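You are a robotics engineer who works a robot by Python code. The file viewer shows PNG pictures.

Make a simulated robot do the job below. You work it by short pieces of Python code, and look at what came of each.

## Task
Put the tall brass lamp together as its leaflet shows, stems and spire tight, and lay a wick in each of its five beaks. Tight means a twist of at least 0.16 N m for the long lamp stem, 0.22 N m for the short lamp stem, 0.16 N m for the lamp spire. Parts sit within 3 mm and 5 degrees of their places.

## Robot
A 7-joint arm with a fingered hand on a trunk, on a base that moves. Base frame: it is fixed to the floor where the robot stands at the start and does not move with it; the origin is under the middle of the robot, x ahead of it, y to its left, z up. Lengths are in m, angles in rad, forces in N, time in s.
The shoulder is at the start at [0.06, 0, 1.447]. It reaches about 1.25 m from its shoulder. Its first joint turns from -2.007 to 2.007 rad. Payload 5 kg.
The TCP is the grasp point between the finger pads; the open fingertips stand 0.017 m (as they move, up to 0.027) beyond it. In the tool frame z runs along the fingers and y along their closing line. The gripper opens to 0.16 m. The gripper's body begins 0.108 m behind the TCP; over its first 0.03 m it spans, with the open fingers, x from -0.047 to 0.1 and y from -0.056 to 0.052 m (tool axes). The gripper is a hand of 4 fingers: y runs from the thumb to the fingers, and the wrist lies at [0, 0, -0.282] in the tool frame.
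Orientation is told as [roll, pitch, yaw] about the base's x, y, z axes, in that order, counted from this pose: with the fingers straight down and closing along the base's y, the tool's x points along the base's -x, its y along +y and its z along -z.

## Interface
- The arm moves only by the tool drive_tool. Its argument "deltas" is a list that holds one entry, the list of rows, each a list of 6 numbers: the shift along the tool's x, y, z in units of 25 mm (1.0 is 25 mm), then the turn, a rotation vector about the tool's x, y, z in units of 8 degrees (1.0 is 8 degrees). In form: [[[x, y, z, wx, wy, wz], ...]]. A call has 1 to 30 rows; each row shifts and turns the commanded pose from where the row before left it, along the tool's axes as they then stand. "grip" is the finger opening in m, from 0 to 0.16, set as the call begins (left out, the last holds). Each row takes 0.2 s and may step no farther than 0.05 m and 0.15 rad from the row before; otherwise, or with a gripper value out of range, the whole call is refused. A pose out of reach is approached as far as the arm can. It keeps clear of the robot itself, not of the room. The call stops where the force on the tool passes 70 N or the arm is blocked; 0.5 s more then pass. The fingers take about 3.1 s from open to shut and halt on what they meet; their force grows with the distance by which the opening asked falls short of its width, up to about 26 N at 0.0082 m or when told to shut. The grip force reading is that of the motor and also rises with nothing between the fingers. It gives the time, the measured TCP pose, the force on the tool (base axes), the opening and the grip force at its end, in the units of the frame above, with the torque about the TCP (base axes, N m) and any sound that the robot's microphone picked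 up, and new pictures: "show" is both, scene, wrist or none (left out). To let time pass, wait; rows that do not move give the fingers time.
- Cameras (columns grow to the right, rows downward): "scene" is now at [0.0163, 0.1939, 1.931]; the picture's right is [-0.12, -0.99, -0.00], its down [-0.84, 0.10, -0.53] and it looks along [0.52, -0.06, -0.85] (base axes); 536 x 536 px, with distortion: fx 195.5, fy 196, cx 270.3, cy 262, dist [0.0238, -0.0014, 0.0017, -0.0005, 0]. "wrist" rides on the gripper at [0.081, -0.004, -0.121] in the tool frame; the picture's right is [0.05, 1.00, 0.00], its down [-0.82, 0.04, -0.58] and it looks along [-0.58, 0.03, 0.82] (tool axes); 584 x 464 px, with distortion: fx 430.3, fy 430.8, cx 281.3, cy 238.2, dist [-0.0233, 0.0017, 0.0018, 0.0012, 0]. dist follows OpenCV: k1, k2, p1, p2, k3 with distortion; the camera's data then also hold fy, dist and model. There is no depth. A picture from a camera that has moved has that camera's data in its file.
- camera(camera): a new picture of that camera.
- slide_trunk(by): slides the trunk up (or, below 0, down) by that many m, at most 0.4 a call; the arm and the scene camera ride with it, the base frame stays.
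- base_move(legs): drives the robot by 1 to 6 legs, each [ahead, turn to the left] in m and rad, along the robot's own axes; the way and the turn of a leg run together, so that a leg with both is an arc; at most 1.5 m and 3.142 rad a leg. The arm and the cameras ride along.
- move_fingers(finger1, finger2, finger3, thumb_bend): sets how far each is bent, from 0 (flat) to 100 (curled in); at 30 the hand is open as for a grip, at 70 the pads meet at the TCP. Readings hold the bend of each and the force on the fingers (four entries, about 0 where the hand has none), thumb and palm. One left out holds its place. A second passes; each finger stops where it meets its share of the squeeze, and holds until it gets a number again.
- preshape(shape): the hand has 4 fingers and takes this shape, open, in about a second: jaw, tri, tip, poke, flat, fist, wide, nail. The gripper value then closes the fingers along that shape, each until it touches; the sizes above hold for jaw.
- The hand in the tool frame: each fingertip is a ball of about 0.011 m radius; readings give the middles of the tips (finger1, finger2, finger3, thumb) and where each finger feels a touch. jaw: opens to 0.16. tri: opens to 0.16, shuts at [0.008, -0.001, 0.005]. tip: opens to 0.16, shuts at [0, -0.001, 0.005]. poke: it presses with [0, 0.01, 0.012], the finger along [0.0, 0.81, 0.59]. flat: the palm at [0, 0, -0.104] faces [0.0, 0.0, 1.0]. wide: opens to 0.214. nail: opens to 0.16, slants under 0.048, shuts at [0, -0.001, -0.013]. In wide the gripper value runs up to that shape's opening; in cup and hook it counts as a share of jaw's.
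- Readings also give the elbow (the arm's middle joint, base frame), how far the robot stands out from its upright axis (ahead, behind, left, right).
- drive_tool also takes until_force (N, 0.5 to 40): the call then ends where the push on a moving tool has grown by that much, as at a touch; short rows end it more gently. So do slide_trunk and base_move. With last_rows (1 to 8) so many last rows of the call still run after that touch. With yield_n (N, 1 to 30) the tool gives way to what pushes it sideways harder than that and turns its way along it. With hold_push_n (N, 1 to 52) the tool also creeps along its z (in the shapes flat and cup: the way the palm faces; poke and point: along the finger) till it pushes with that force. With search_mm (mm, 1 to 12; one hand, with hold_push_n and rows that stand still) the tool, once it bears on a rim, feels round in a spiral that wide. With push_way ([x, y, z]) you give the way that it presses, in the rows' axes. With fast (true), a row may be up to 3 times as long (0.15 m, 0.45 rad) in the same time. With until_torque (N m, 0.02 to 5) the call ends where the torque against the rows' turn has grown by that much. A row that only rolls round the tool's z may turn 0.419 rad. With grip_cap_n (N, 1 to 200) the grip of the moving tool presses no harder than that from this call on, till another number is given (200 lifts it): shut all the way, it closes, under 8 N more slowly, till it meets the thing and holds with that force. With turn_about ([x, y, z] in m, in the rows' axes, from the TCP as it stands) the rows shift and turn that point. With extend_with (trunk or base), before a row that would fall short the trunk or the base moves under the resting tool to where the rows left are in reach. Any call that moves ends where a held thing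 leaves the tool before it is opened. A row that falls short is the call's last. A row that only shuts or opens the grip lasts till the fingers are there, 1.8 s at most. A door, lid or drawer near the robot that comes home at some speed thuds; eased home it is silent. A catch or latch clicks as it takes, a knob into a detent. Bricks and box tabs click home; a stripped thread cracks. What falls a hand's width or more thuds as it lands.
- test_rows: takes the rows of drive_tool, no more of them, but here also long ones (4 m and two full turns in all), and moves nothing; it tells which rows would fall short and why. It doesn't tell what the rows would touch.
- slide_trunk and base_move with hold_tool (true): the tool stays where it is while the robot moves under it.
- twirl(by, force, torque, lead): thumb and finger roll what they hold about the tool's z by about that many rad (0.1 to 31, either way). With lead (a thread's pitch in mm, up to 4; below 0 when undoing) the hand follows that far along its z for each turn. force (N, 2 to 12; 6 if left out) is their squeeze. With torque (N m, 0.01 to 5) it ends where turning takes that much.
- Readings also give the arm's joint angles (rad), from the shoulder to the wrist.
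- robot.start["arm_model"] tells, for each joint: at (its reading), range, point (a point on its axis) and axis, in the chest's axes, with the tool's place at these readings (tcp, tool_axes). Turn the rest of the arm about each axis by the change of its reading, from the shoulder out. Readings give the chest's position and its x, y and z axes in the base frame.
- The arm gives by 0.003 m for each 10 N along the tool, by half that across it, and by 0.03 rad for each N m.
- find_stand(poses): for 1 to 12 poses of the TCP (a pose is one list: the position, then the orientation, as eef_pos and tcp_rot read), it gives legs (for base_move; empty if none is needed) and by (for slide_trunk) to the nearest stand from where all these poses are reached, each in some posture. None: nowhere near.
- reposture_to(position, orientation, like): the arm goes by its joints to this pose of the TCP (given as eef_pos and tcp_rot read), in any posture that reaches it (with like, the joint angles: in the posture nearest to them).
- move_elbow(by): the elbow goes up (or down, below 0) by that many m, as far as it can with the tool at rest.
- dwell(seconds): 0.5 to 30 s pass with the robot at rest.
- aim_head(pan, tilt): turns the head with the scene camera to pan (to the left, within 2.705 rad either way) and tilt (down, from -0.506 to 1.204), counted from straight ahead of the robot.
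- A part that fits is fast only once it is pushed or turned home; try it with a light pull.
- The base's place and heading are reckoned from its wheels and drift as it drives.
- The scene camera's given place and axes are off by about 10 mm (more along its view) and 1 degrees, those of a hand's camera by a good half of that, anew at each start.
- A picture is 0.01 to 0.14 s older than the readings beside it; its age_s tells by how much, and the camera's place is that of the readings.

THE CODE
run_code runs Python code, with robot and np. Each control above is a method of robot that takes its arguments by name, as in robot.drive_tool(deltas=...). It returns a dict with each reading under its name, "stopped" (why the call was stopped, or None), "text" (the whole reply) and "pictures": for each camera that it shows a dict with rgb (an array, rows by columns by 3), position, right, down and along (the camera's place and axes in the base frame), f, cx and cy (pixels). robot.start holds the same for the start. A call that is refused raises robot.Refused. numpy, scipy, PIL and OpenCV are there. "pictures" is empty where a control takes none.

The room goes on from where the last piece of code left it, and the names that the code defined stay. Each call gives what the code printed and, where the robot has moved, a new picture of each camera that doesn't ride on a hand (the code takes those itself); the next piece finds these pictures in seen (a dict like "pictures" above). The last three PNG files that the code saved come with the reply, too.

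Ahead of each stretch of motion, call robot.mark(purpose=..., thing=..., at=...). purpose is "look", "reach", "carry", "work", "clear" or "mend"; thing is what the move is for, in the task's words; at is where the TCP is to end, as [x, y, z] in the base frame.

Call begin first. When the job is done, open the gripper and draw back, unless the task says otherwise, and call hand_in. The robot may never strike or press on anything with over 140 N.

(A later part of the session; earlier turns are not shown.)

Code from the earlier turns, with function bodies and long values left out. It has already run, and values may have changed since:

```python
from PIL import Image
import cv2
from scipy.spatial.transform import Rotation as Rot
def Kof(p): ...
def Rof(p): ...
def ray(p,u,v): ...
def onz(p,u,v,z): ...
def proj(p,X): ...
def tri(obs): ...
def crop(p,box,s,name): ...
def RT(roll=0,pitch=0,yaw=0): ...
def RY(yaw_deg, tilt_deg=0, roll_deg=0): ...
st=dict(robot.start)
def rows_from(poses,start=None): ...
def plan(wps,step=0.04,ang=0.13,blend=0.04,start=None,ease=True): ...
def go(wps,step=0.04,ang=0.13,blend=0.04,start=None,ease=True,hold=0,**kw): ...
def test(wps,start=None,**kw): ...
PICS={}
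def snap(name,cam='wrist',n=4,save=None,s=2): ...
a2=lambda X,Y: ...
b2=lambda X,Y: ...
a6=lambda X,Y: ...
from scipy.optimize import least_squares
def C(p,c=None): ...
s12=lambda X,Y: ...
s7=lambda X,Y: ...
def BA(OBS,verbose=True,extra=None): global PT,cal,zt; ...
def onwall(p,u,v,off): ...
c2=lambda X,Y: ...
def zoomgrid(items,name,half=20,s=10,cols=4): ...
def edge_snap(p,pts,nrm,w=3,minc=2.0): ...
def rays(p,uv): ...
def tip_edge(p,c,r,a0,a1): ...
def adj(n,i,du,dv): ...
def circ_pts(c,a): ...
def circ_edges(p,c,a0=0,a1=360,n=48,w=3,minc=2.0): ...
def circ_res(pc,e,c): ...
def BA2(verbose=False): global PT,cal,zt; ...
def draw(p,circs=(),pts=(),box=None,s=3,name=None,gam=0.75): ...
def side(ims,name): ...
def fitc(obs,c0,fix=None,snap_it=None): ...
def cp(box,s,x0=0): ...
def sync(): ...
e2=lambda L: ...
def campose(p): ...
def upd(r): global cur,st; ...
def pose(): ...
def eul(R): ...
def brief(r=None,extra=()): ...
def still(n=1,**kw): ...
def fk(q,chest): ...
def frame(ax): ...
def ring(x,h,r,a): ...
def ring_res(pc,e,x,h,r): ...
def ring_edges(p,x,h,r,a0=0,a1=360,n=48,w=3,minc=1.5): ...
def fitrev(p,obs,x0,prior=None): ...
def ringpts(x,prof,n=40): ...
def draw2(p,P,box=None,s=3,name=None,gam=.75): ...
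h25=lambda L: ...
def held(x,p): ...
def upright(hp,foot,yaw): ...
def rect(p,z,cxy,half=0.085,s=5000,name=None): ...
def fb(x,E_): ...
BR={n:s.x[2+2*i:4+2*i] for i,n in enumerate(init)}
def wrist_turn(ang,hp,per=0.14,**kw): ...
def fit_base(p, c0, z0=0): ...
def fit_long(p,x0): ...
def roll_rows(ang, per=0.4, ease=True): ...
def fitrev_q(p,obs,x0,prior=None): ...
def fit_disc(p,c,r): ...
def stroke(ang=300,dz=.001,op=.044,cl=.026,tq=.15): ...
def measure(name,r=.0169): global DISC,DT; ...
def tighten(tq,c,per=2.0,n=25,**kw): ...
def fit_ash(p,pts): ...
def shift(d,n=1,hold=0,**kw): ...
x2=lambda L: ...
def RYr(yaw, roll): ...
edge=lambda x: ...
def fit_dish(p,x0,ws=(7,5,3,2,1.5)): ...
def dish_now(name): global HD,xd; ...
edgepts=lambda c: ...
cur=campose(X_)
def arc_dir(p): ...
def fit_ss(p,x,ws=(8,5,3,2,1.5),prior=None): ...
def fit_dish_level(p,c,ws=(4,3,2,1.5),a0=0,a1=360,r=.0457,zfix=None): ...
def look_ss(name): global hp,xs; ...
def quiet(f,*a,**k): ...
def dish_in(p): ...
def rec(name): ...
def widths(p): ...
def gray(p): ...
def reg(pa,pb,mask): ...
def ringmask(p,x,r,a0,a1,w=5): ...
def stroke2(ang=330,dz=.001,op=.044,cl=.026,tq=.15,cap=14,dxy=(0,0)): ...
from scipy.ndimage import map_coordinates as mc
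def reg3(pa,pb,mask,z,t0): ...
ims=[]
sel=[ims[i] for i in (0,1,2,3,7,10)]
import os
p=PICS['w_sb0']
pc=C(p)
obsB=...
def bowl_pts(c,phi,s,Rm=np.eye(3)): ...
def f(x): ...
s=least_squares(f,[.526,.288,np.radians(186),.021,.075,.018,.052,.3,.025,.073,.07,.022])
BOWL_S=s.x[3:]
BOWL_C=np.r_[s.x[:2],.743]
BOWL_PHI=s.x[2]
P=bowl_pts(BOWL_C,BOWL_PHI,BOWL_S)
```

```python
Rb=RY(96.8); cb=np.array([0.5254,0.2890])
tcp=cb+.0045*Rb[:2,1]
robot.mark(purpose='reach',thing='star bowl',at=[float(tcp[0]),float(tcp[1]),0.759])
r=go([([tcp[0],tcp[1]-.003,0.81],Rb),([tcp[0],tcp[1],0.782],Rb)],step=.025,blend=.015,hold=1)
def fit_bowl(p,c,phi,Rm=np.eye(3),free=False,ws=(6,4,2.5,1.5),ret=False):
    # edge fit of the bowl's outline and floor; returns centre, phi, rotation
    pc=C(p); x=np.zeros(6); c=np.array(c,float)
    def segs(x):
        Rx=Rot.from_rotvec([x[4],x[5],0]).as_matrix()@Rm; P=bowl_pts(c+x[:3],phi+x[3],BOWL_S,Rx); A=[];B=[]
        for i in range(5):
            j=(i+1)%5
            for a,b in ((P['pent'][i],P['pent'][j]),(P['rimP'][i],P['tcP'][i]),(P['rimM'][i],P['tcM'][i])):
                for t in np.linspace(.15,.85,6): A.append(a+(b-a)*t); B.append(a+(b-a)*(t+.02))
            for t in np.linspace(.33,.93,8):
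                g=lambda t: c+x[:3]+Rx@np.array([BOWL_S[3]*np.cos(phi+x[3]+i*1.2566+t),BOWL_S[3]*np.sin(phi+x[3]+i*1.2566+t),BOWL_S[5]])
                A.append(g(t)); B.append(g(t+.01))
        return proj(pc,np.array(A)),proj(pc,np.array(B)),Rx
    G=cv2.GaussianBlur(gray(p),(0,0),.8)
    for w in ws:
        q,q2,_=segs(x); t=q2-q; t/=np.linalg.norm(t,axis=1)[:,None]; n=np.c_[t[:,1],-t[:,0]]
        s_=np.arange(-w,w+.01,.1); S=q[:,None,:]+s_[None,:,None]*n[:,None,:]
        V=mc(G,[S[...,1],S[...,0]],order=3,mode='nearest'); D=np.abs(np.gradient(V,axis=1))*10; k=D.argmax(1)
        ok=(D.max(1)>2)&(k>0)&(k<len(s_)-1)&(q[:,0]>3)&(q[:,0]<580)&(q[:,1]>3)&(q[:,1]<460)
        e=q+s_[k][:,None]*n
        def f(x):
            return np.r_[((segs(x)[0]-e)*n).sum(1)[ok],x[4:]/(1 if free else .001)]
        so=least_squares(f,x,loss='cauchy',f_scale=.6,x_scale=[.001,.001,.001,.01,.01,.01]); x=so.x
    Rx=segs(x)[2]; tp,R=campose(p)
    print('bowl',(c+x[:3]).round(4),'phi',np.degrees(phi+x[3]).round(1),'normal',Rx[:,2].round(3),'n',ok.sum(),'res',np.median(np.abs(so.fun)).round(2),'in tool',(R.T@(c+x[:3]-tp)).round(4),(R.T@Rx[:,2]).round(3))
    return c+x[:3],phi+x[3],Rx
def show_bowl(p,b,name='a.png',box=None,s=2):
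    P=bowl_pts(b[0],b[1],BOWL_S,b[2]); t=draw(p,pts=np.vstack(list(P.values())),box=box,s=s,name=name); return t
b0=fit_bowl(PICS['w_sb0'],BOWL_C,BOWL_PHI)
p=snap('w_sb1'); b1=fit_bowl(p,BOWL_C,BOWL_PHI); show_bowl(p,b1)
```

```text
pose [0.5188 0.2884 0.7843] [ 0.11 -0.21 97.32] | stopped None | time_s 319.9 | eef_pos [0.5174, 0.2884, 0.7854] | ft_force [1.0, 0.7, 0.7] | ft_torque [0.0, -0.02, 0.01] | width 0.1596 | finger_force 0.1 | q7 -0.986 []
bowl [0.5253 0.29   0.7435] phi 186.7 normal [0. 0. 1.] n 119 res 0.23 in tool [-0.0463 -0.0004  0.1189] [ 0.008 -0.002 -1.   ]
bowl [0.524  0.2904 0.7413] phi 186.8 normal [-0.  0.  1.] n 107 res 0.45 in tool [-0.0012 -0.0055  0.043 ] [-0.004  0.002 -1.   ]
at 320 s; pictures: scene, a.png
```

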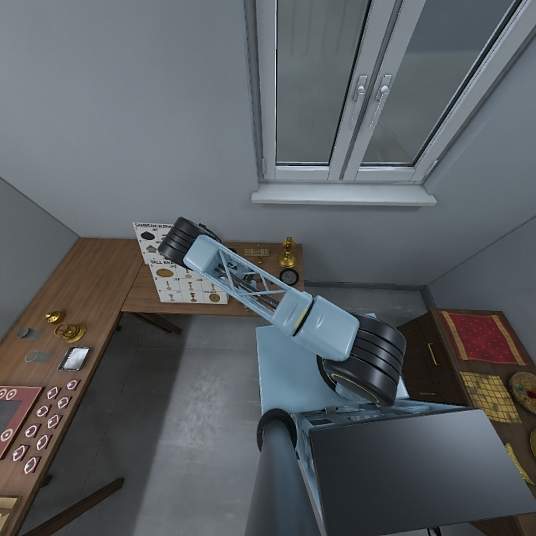

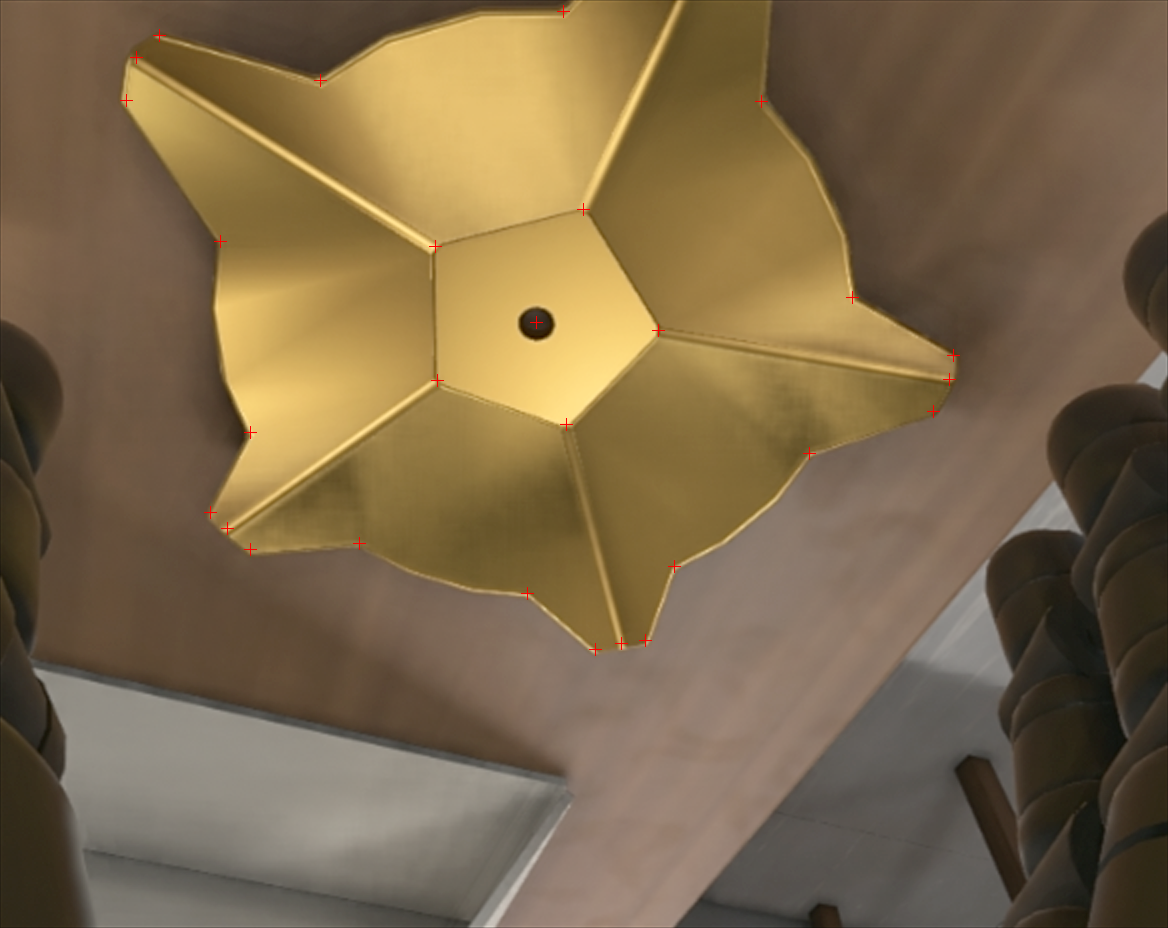

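```python
rows=[[0,-.0005/.025,.006/.025,0,0,-.25/8]]*2+[[0,0,.004/.025,0,0,0]]*2+[[0,0,.002/.025,0,0,0]]*6+[[0,0,-.001/.025,0,0,0]]
r=upd(robot.drive_tool(deltas=[rows],until_force=4,last_rows=1)); brief(extra=('finger forces','fingertips','touch'))
p=snap('w_sb2'); b2=fit_bowl(p,b1[0],b1[1]); show_bowl(p,b2)
```

```text
pose [0.5207 0.2886 0.757 ] [ 0.24 -0.27 97.64] | stopped stopped in row 11: the force on the tool changed by as much as was asked; the commanded pose now lies on the row's line, as far along as the tool got | time_s 322.6 | eef_pos [0.5191, 0.2886, 0.7564] | ft_force [-0.4, 1.1, 2.7] | ft_torque [-0.02, 0.05, -0.01] | width 0.1596 | finger_force 0.1 | finger forces [0.5, 0.3, 0.4, 0.0, 0.6, 0.0] | fingertips [[0.0299, 0.0897, 0.0054], [0.0001, 0.0906, 0.0058], [-0.0296, 0.0907, 0.0061], [0.0001, -0.0926, 0.0039]] | touch [[0.0301, 0.0898, 0.0155], None, [-0.0303, 0.0913, 0.0163], [-0.0003, -0.0931, 0.0166]] | q7 -0.993 []
bowl [0.5239 0.2901 0.7437] phi 186.6 normal [-0.  0.  1.] n 109 res 0.36 in tool [-0.001  -0.0035  0.0133] [-0.005  0.004 -1.   ]
at 323 s; pictures: scene, a.png
```

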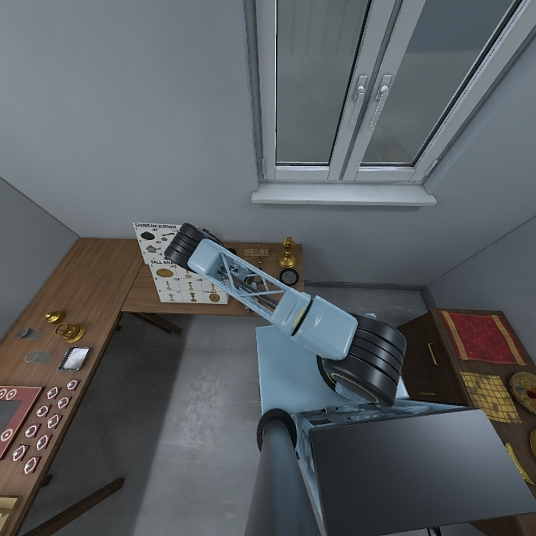

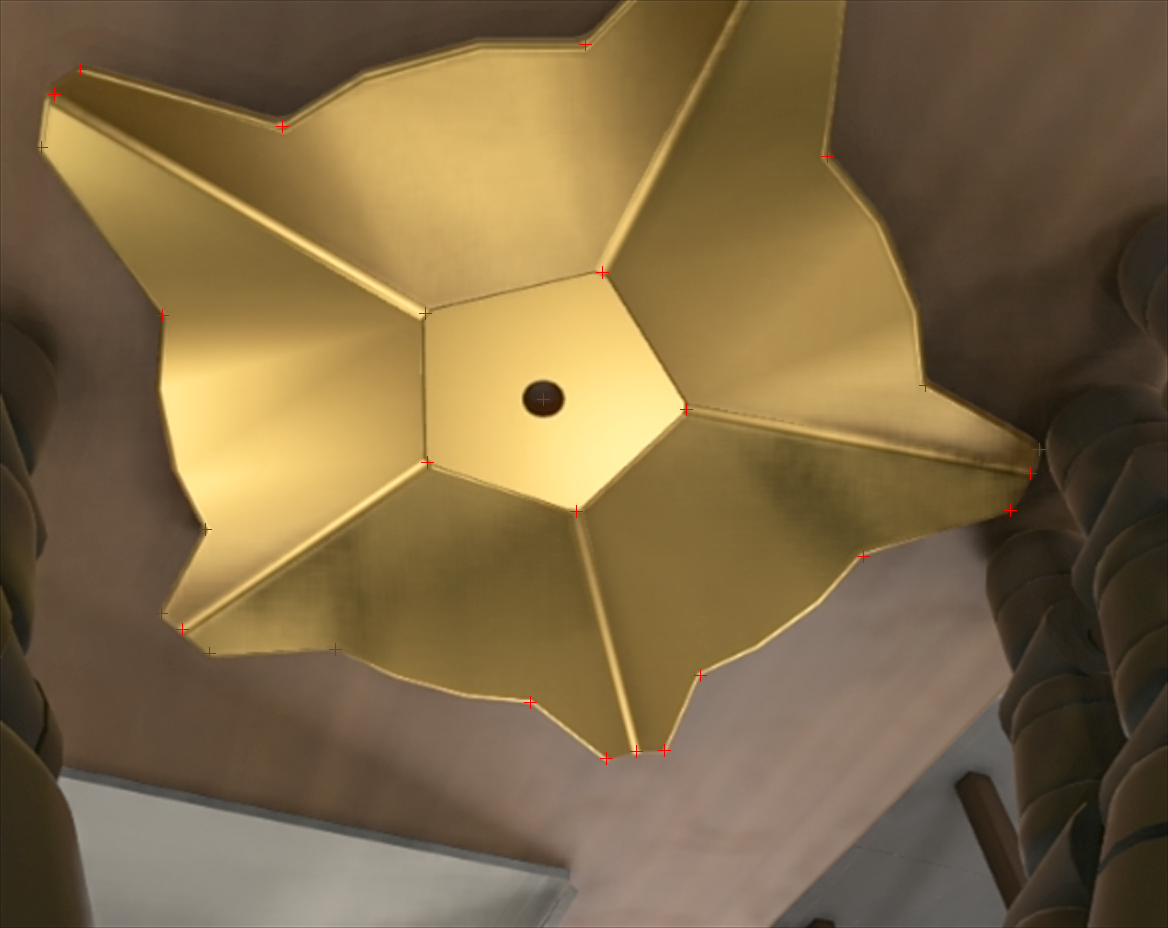

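```python
r=upd(robot.drive_tool(deltas=[[[0,0,-.0028/.025,0,0,0]]+[[0.]*6]*11],grip=0.0,grip_cap_n=18)); brief(extra=('finger forces','fingertips','touch','mean force'))
p=snap('w_sb3'); b3=fit_bowl(p,b2[0],b2[1],ws=(14,8,4,2.5,1.5),free=True); show_bowl(p,b3)
```

```text
pose [0.5215 0.2882 0.759 ] [ 0.23 -0.23 97.66] | stopped None | time_s 325.5 | eef_pos [0.5198, 0.289, 0.758] | ft_force [-1.0, -0.8, 1.0] | ft_torque [-0.04, 0.07, 0.02] | width 0.1076 | finger_force 0.1 | finger forces [1.7, 0.0, 0.6, 0.0, 0.1, 0.1] | fingertips [[0.03, 0.0504, 0.0061], [-0.0001, 0.0845, 0.0062], [-0.0293, 0.0499, 0.0054], [0.0012, -0.0751, 0.0039]] | touch [[0.0301, 0.0486, 0.0109], None, [-0.0258, 0.0481, 0.012], None] | mean force [-0.32, 0.04, 0.31] | q7 -0.991 []
bowl [0.5271 0.2899 0.7435] phi 186.7 normal [-0.009  0.     1.   ] n 109 res 0.39 in tool [-0.001  -0.0058  0.0155] [-0.006  0.013 -1.   ]
at 326 s; pictures: scene, a.png
```

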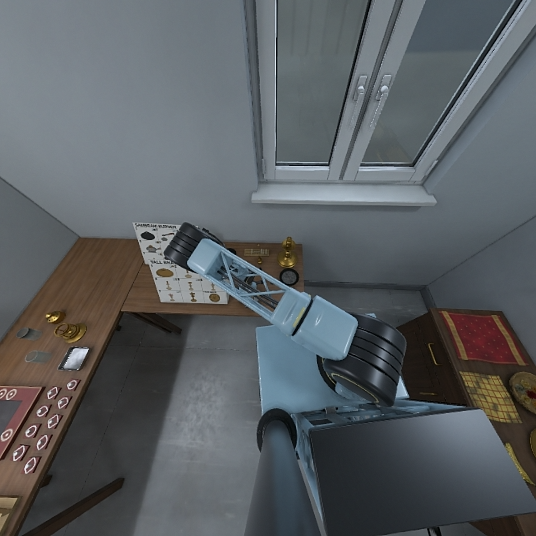

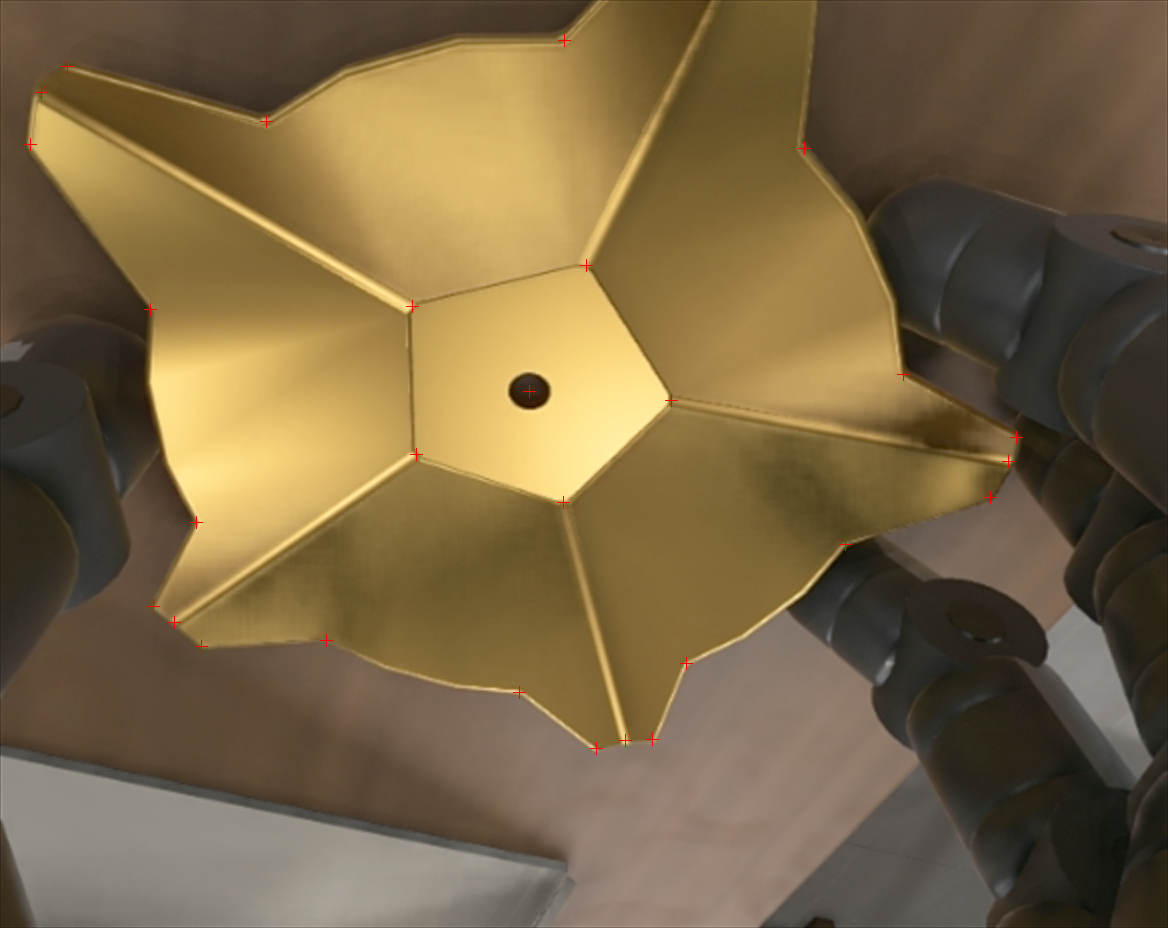

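```python
r=upd(robot.drive_tool(deltas=[[[0.]*6]*5],grip=0.0)); brief(extra=('finger forces','fingertips','touch','mean force'))
p=snap('w_sb4'); b4=fit_bowl(p,b3[0],b3[1],ws=(14,8,4,2.5,1.5),free=True); show_bowl(p,b4)
```

```text
pose [0.5205 0.2875 0.7579] [ 0.44 -0.13 97.61] | stopped None | time_s 326.7 | eef_pos [0.5195, 0.2888, 0.758] | ft_force [-1.1, -0.2, 1.5] | ft_torque [-0.07, 0.16, -0.03] | width 0.1007 | finger_force 17.7 | finger forces [8.5, 5.9, 7.6, 0.0, 18.4, 0.0] | fingertips [[0.0304, 0.0494, 0.0056], [0.0, 0.081, 0.0076], [-0.0291, 0.0476, 0.006], [0.0, -0.0693, 0.003]] | touch [[0.0279, 0.0459, 0.0044], [-0.001, 0.0729, 0.0018], [-0.0275, 0.0441, 0.0006], [0.0003, -0.0606, -0.0021]] | mean force [-0.84, 0.07, 1.19] | q7 -0.977 []
bowl [0.5245 0.2892 0.7429] phi 186.2 normal [0.009 0.003 1.   ] n 106 res 0.31 in tool [-0.0011 -0.0043  0.015 ] [-0.004 -0.002 -1.   ]
at 327 s; pictures: scene, a.png
```

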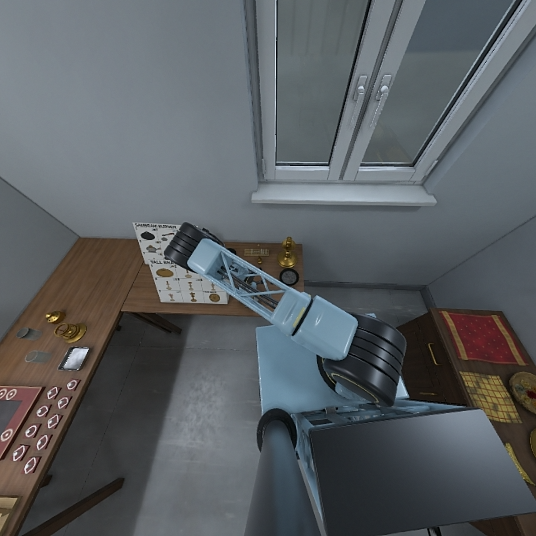

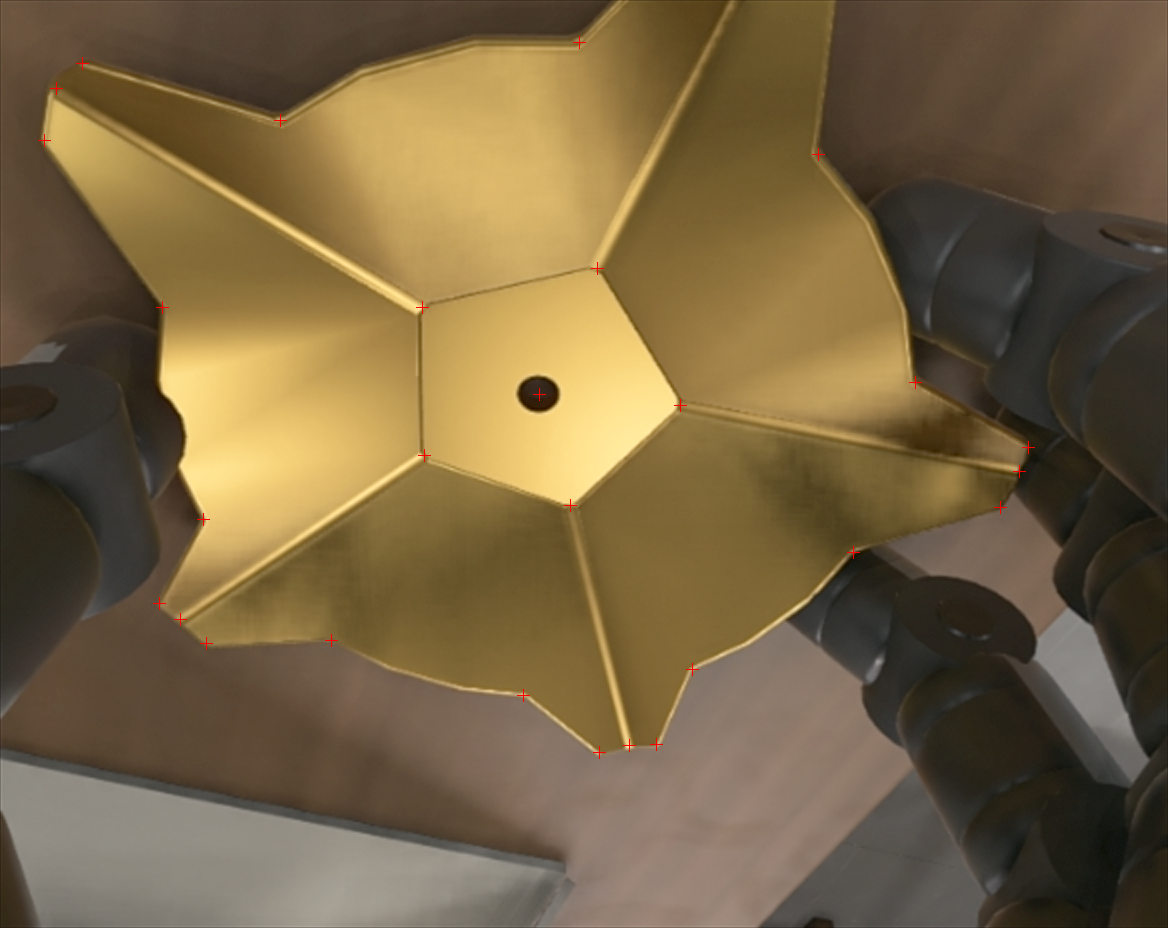

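```python
robot.mark(purpose='carry',thing='star bowl',at=[0.775,0.008,0.99])
def held_bowl(b,p):
    tp,R=campose(p); Rz=Rot.from_euler('z',b[1]).as_matrix(); return R.T@(b[0]-tp),R.T@b[2]@Rz
def look_bowl(name,ws=(6,4,2.5,1.5)):
    global hb,bw
    p=snap(name); tp,R=campose(p); M=R@hb[1]; n=M[:,2]
    w=np.cross([0,0,1],n); Rm=Rot.from_rotvec(w).as_matrix(); v=Rm.T@M[:,0]
    bw=fit_bowl(p,tp+R@hb[0],np.arctan2(v[1],v[0]),Rm,free=True,ws=ws); hb=held_bowl(bw,p); return p
hb=held_bowl(b4,PICS['w_sb4'])
r=go([(cur[0]+[0,0,.04],None)],step=.012,hold=1); print(st['finger forces'],st['touch'])
p=look_bowl('w_sb5',(10,6,4,2.5,1.5)); show_bowl(p,bw)
```

```text
pose [0.5219 0.2889 0.7994] [ 0.11 -0.26 97.69] | stopped None | time_s 328.2 | eef_pos [0.5206, 0.2895, 0.7989] | ft_force [-0.7, -1.0, -2.8] | ft_torque [0.0, 0.03, 0.0] | width 0.0998 | finger_force 17.7 | q7 -0.97 []
[6.9, 5.6, 7.1, 0.0, 19.2, 0.1] [[0.0262, 0.045, -0.0016], [-0.0005, 0.0728, 0.002], [-0.0272, 0.0438, -0.0008], [0.0003, -0.0597, -0.0022]]
bowl [0.5262 0.2909 0.7842] phi -173.7 normal [ 0.005 -0.004  1.   ] n 107 res 0.27 in tool [-0.0013 -0.0045  0.0151] [-0.    -0.003 -1.   ]
at 328 s; pictures: scene, a.png
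```

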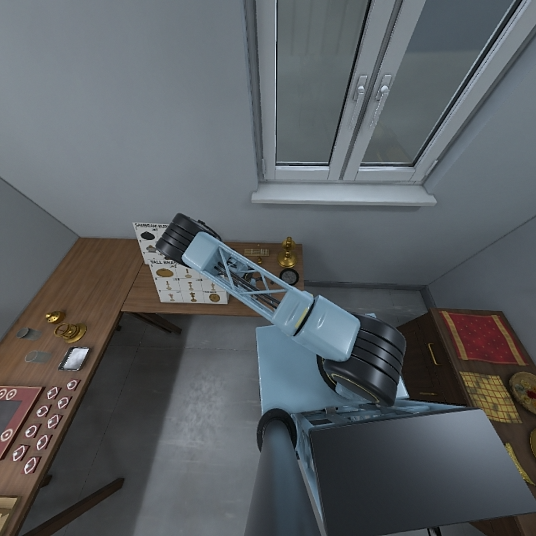

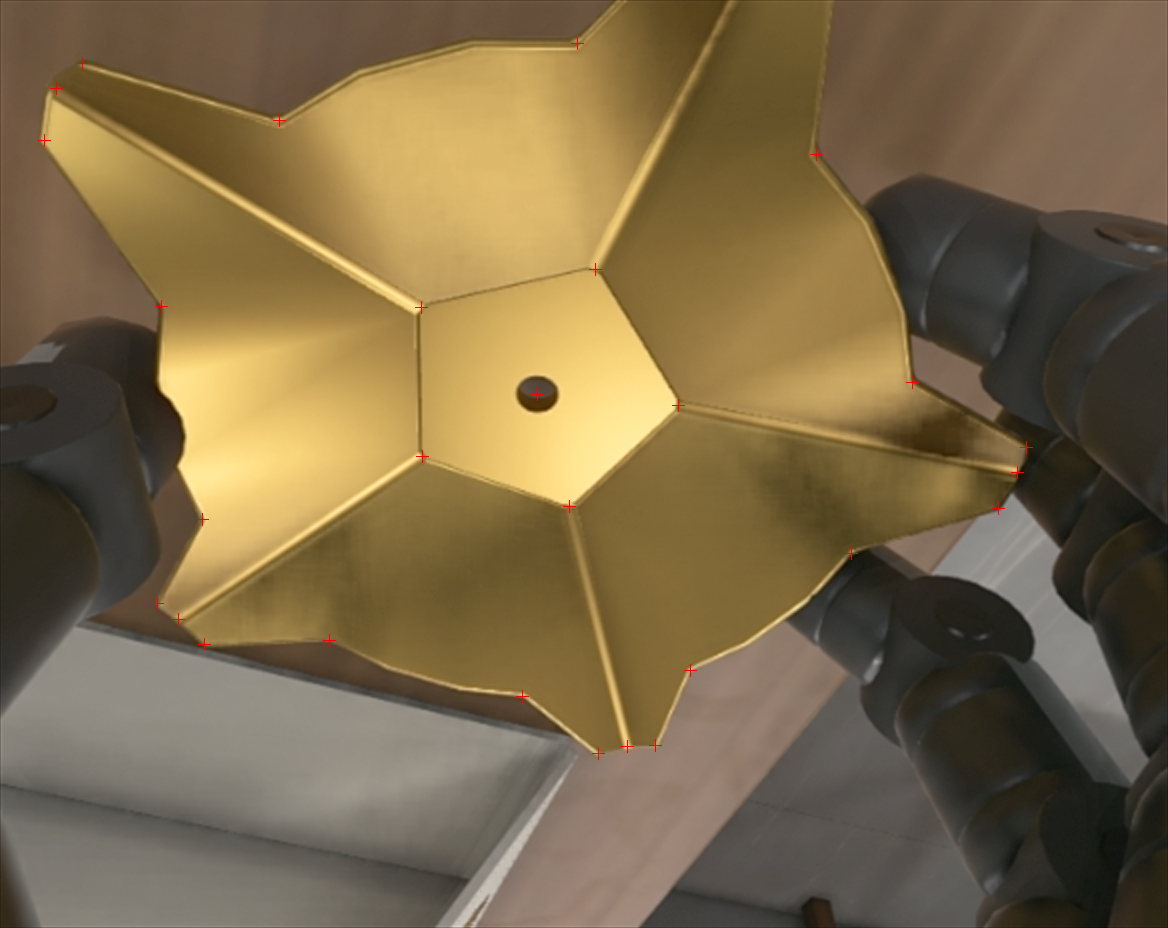

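```python
LAMP=np.array([0.7746,0.0087])
def bowl_pose(c,phi_deg):
    M=Rot.from_euler('z',phi_deg,degrees=True).as_matrix(); R=M@hb[1].T; return np.array(c)-R@hb[0],R
wp=bowl_pose([0.655,-0.008,1.0],99)
r=go([([0.55,0.2,0.90],RY(70)),wp],step=.035,ang=.12,blend=.06,hold=1); print(st['finger forces'])
p=look_bowl('w_sb6'); 
dd=fit_disc(p,[LAMP[0],LAMP[1],.968],.0169); print(dd)
draw(p,circs=[np.r_[dd,.0169]],pts=[np.r_[LAMP,.981]],s=2,name='a.png')
```

```text
pose [ 0.6504 -0.0028  1.0131] [-0.11 -0.16 10.33] | stopped None | time_s 331.8 | eef_pos [0.6497, -0.0036, 1.0133] | ft_force [1.2, 0.9, -2.7] | ft_torque [0.0, 0.01, 0.0] | width 0.1 | finger_force 17.8 | q7 0.351 []
[6.8, 5.5, 7.1, 0.0, 19.0, 0.0]
bowl [ 0.6525 -0.0073  0.9982] phi 98.7 normal [0.002 0.003 1.   ] n 97 res 0.3 in tool [-0.0013 -0.0047  0.0149] [-0.006  0.001 -1.   ]
[0.7779 0.0097 0.9673]
at 332 s; pictures: scene, a.png
```

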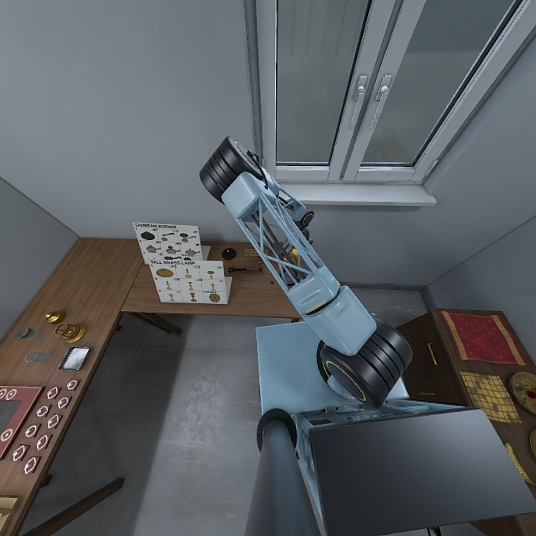

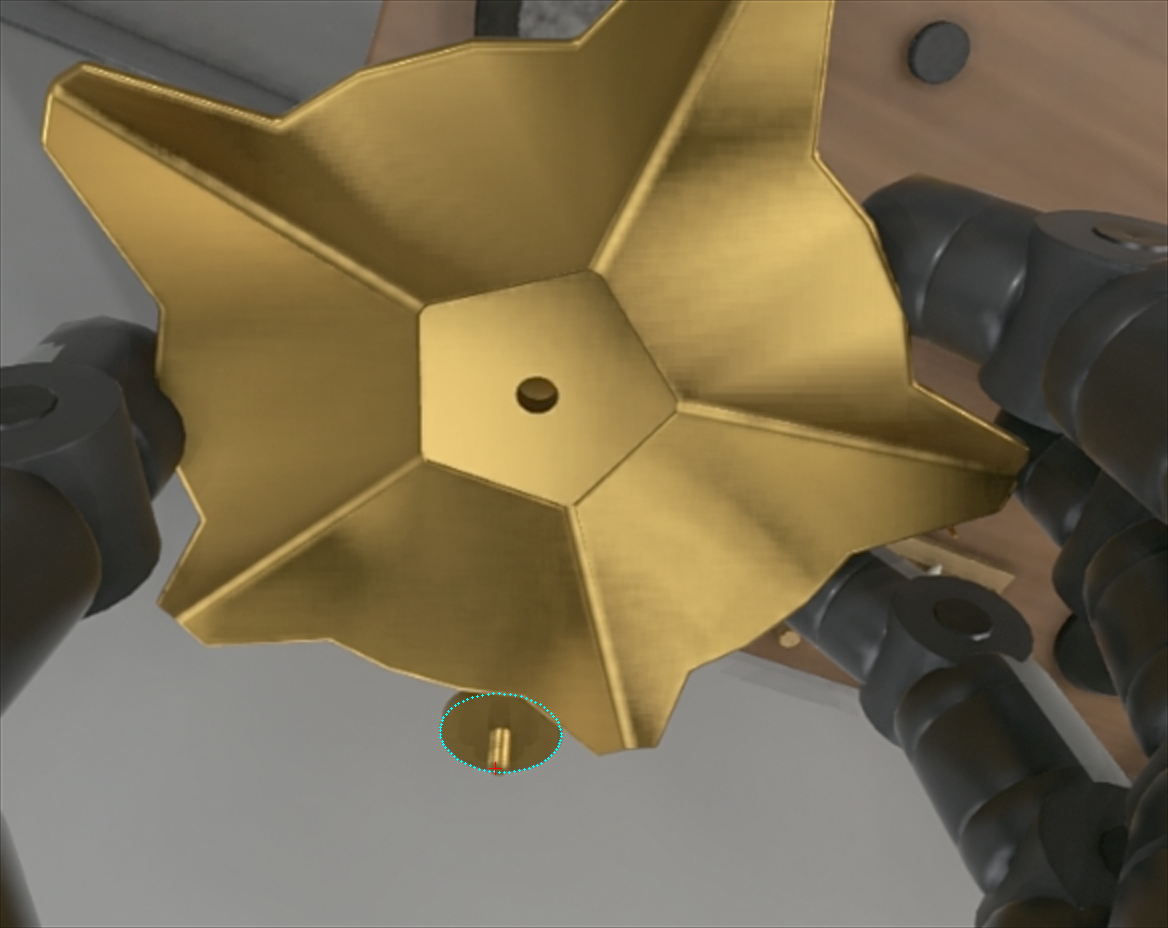

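```python
TG=np.array([0.7758,0.0092])
r=go([bowl_pose([TG[0]-.003,TG[1],0.999],99),bowl_pose([TG[0],TG[1],0.990],99)],step=.022,blend=.006,hold=2)
p=look_bowl('w_sb7'); 
q=proj(C(p),bw[0][None])[0]
side([draw(p,s=1.5),draw(p,box=(q[0]-25,q[1]-25,q[0]+25,q[1]+25),s=12,gam=.5)],'a.png')
```

```text
pose [0.7746 0.012  1.0042] [ 0.12 -0.43 10.82] | stopped None | time_s 333.9 | eef_pos [0.7744, 0.0135, 1.0061] | ft_force [0.2, 0.2, -2.5] | ft_torque [0.02, 0.0, -0.01] | width 0.0999 | finger_force 18.2 | q7 0.607 []
bowl [0.7768 0.0077 0.9895] phi 99.2 normal [ 0.005 -0.009  1.   ] n 104 res 0.25 in tool [-0.0012 -0.0047  0.0148] [-0.011 -0.007 -1.   ]
at 334 s; pictures: scene, a.png
```

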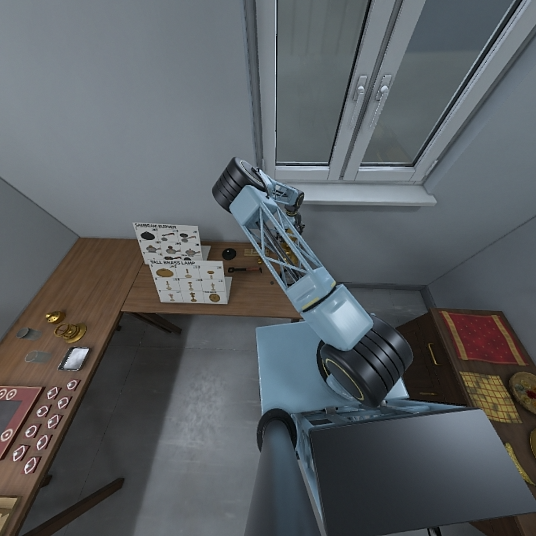

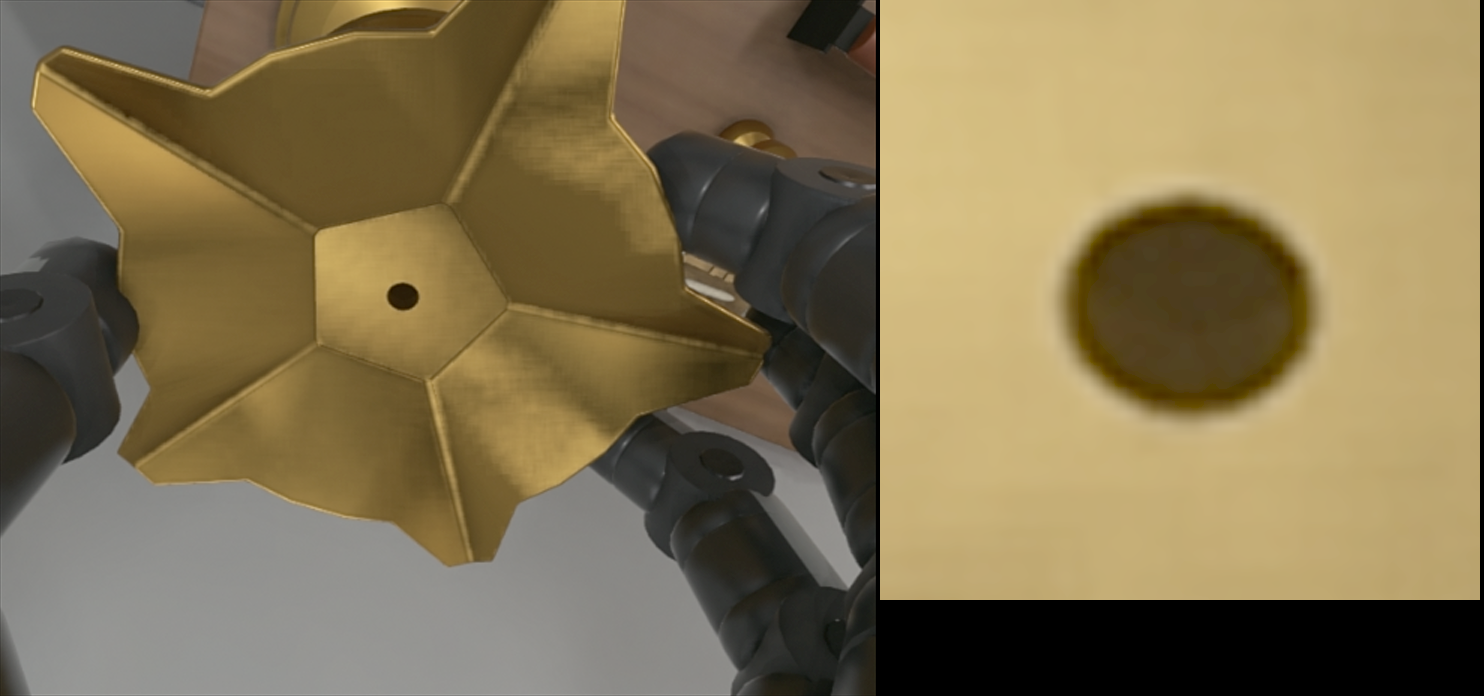

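```python
p=PICS['w_sb7']; pr=PICS['w_ss15']
br=fit_base(pr,LAMP,-.001); print(br)
az=arc_dir(pr); 
xr=np.r_[LAMP,.907,0,0]
ims=[]
for pp in (pr,p):
    Pts=np.vstack([circ_pts([br[0],br[1],BR[n][0]+br[2],BR[n][1]],np.linspace(0,6.283,200)) for n in ('rim','step')]+[circ_pts([0.7758,0.0088,.9055,.0457],np.linspace(0,6.283,150))])
    ims.append(draw2(pp,Pts,(160,0,330,60),9,gam=.7))
Image.fromarray(np.vstack(ims)).save('a.png')
```

```text
[ 0.7739  0.0072 -0.0015]
at 334 s; pictures: a.png
```

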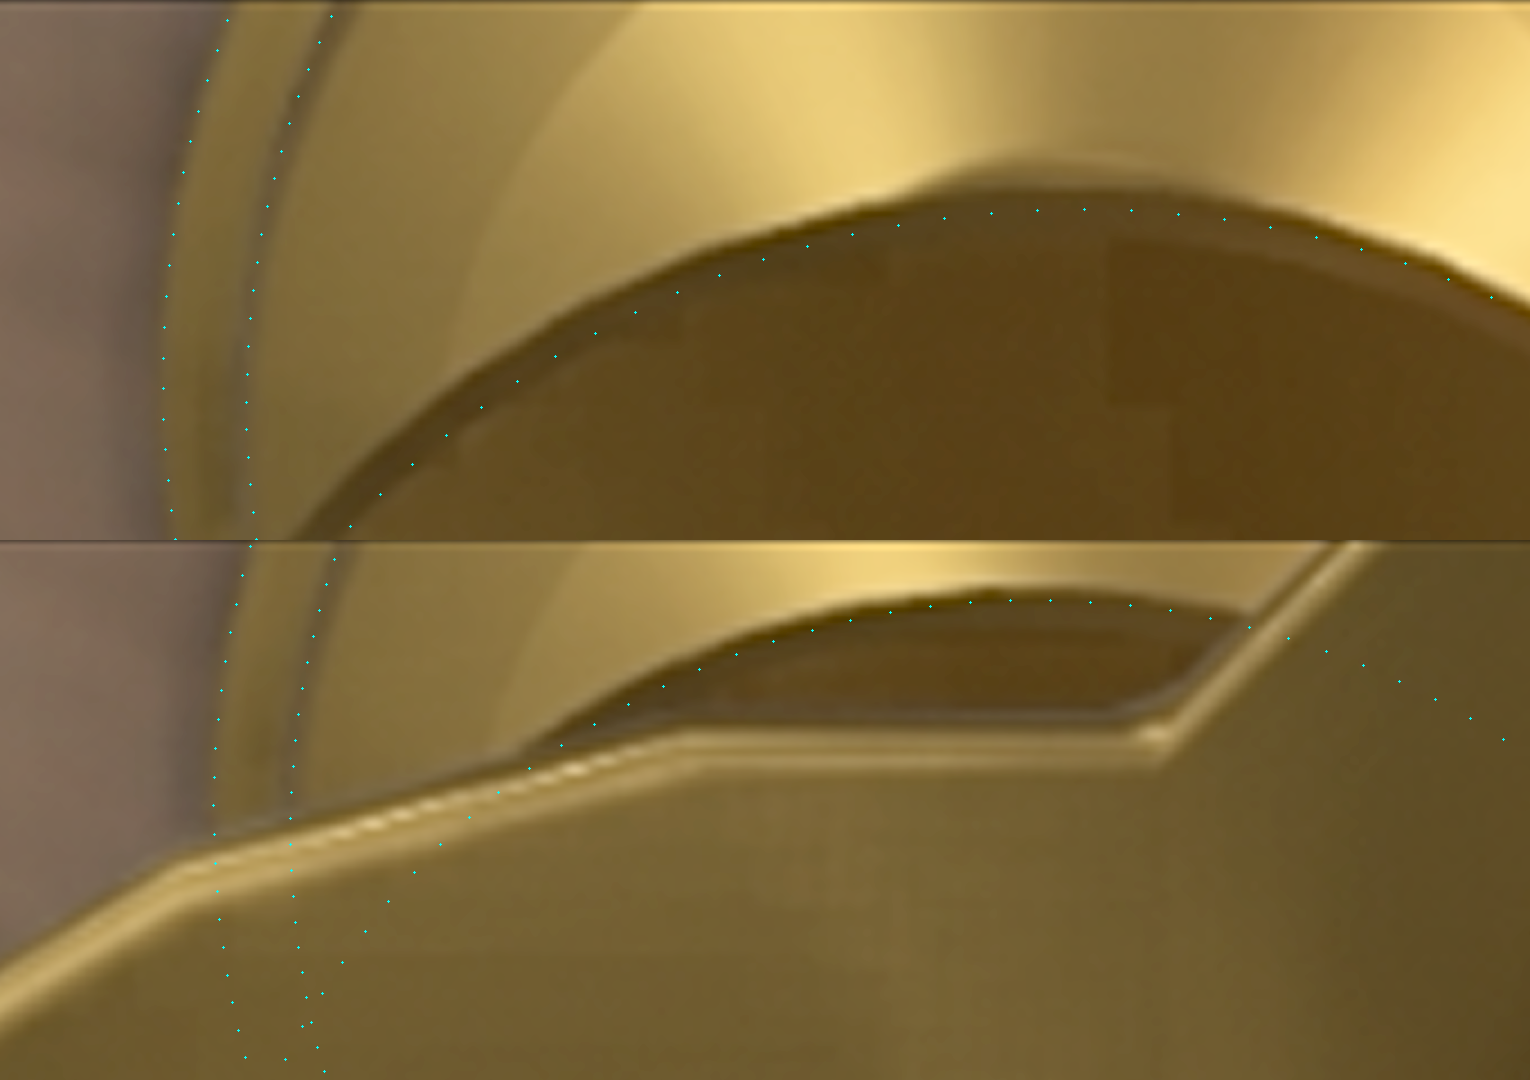

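```python
w1=bowl_pose([0.7764,0.0087,0.9865],99); w2=bowl_pose([0.7764,0.0087,0.9675],99)
rows=rows_from(plan([w1],step=.002,ease=False))+rows_from(plan([w2],step=.002,ease=False,start=w1),w1)
r=upd(robot.drive_tool(deltas=[rows],until_force=2.5)); brief(extra=('finger forces',))
p=look_bowl('w_sb8'); q=proj(C(p),bw[0][None])[0]
side([draw(p,s=1.5),draw(p,box=(q[0]-25,q[1]-25,q[0]+25,q[1]+25),s=12,gam=.5)],'a.png')
```

```text
pose [0.7737 0.0096 0.9874] [-0.33 -0.16 10.27] | stopped stopped in row 12: the force on the tool changed by as much as was asked; the commanded pose now lies on the row's line, as far along as the tool got | time_s 336.8 | eef_pos [0.7729, 0.0095, 0.987] | ft_force [-0.6, -3.8, -3.9] | ft_torque [-0.04, 0.04, 0.02] | width 0.0946 | finger_force 18.1 | finger forces [2.7, 6.4, 7.4, 0.0, 18.9, 0.0] | q7 0.616 []
bowl [0.7737 0.0062 0.9762] phi 98.2 normal [ 0.041 -0.013  0.999] n 29 res 0.47 in tool [ 0.0007 -0.0033  0.0112] [-0.041 -0.026 -0.999]
at 337 s; pictures: scene, a.png
```

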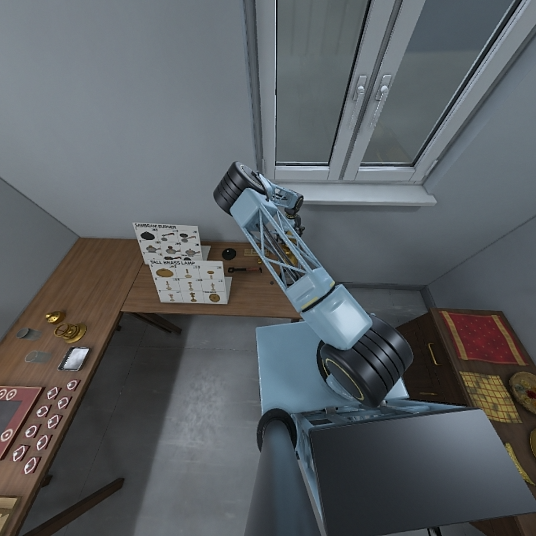

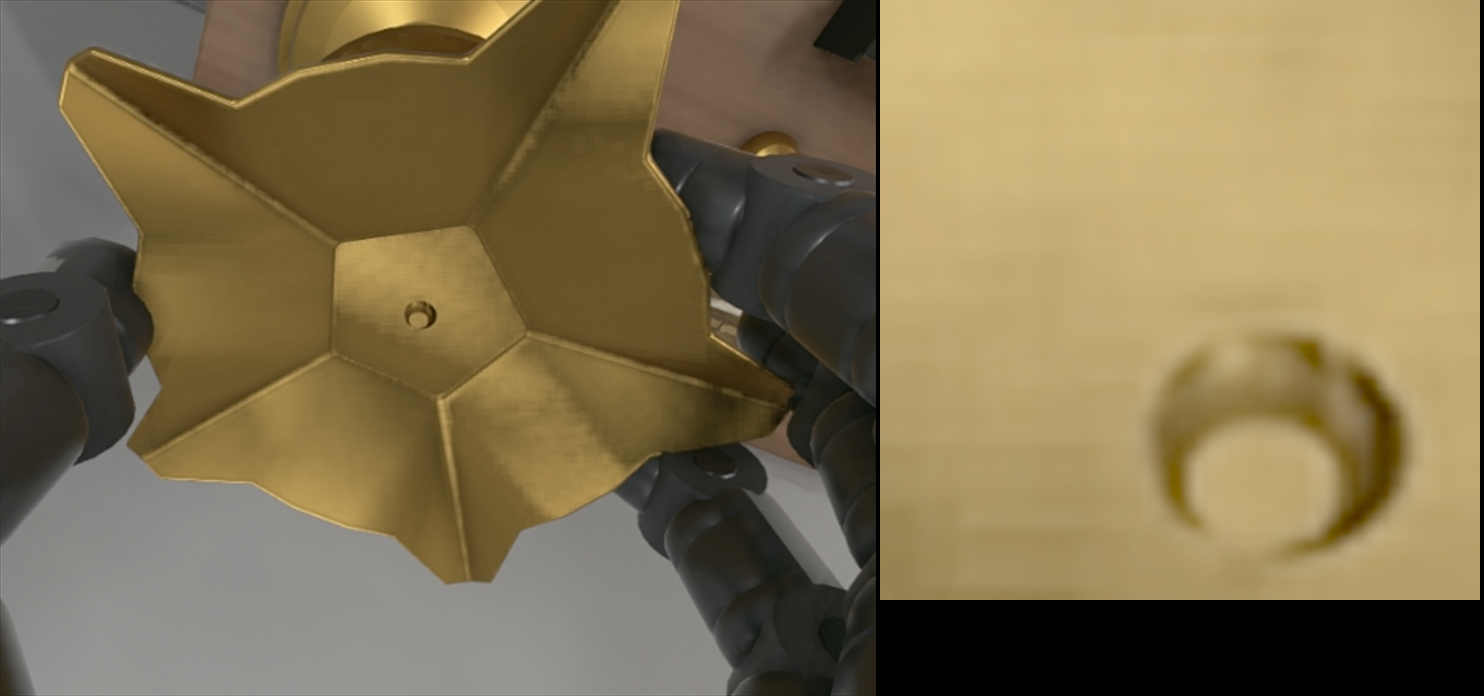

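```python
p=PICS['w_sb8']; pc=C(p)
ob=dict(hole=[(420,315)],pent=[(528,336),(472,226),(337,244),(331,353),(441,399)],
  rimP=[(711,337),(469,62),(141,233),(250,482),(521,530)],rimM=[(660,455),(645,160),(241,107),(161,389),(392,535)])
def f(x):
    P=bowl_pts(x[:3],x[3],BOWL_S,Rot.from_rotvec([x[4],x[5],0]).as_matrix()); return np.concatenate([(proj(pc,P[k])-(np.array(ob[k])/1.5-.17)).ravel() for k in ob])
s=least_squares(f,[.776,.008,.978,1.72,0,0]); print(s.x,np.abs(s.fun).mean())
bw=fit_bowl(p,s.x[:3],s.x[3],Rot.from_rotvec([s.x[4],s.x[5],0]).as_matrix(),free=True,ws=(3,2,1.5)); hb=held_bowl(bw,p); show_bowl(p,bw); print(st['touch'],st['fingertips'])
```

```text
[0.7773 0.0099 0.9766 1.6797 0.0727 0.0382] 0.9558717933034473
bowl [0.777  0.0095 0.9767] phi 96.0 normal [ 0.041 -0.071  0.997] n 103 res 0.32 in tool [-0.0032 -0.0006  0.0107] [-0.03  -0.083 -0.996]
[[0.0268, 0.0451, -0.0098], [-0.0043, 0.074, -0.0096], [-0.0282, 0.0465, -0.0086], [-0.0002, -0.0586, -0.0016]] [[0.0304, 0.0426, 0.006], [-0.0004, 0.0802, 0.0077], [-0.0306, 0.0465, 0.005], [0.0002, -0.0671, 0.0033]]
at 337 s; pictures: a.png
```

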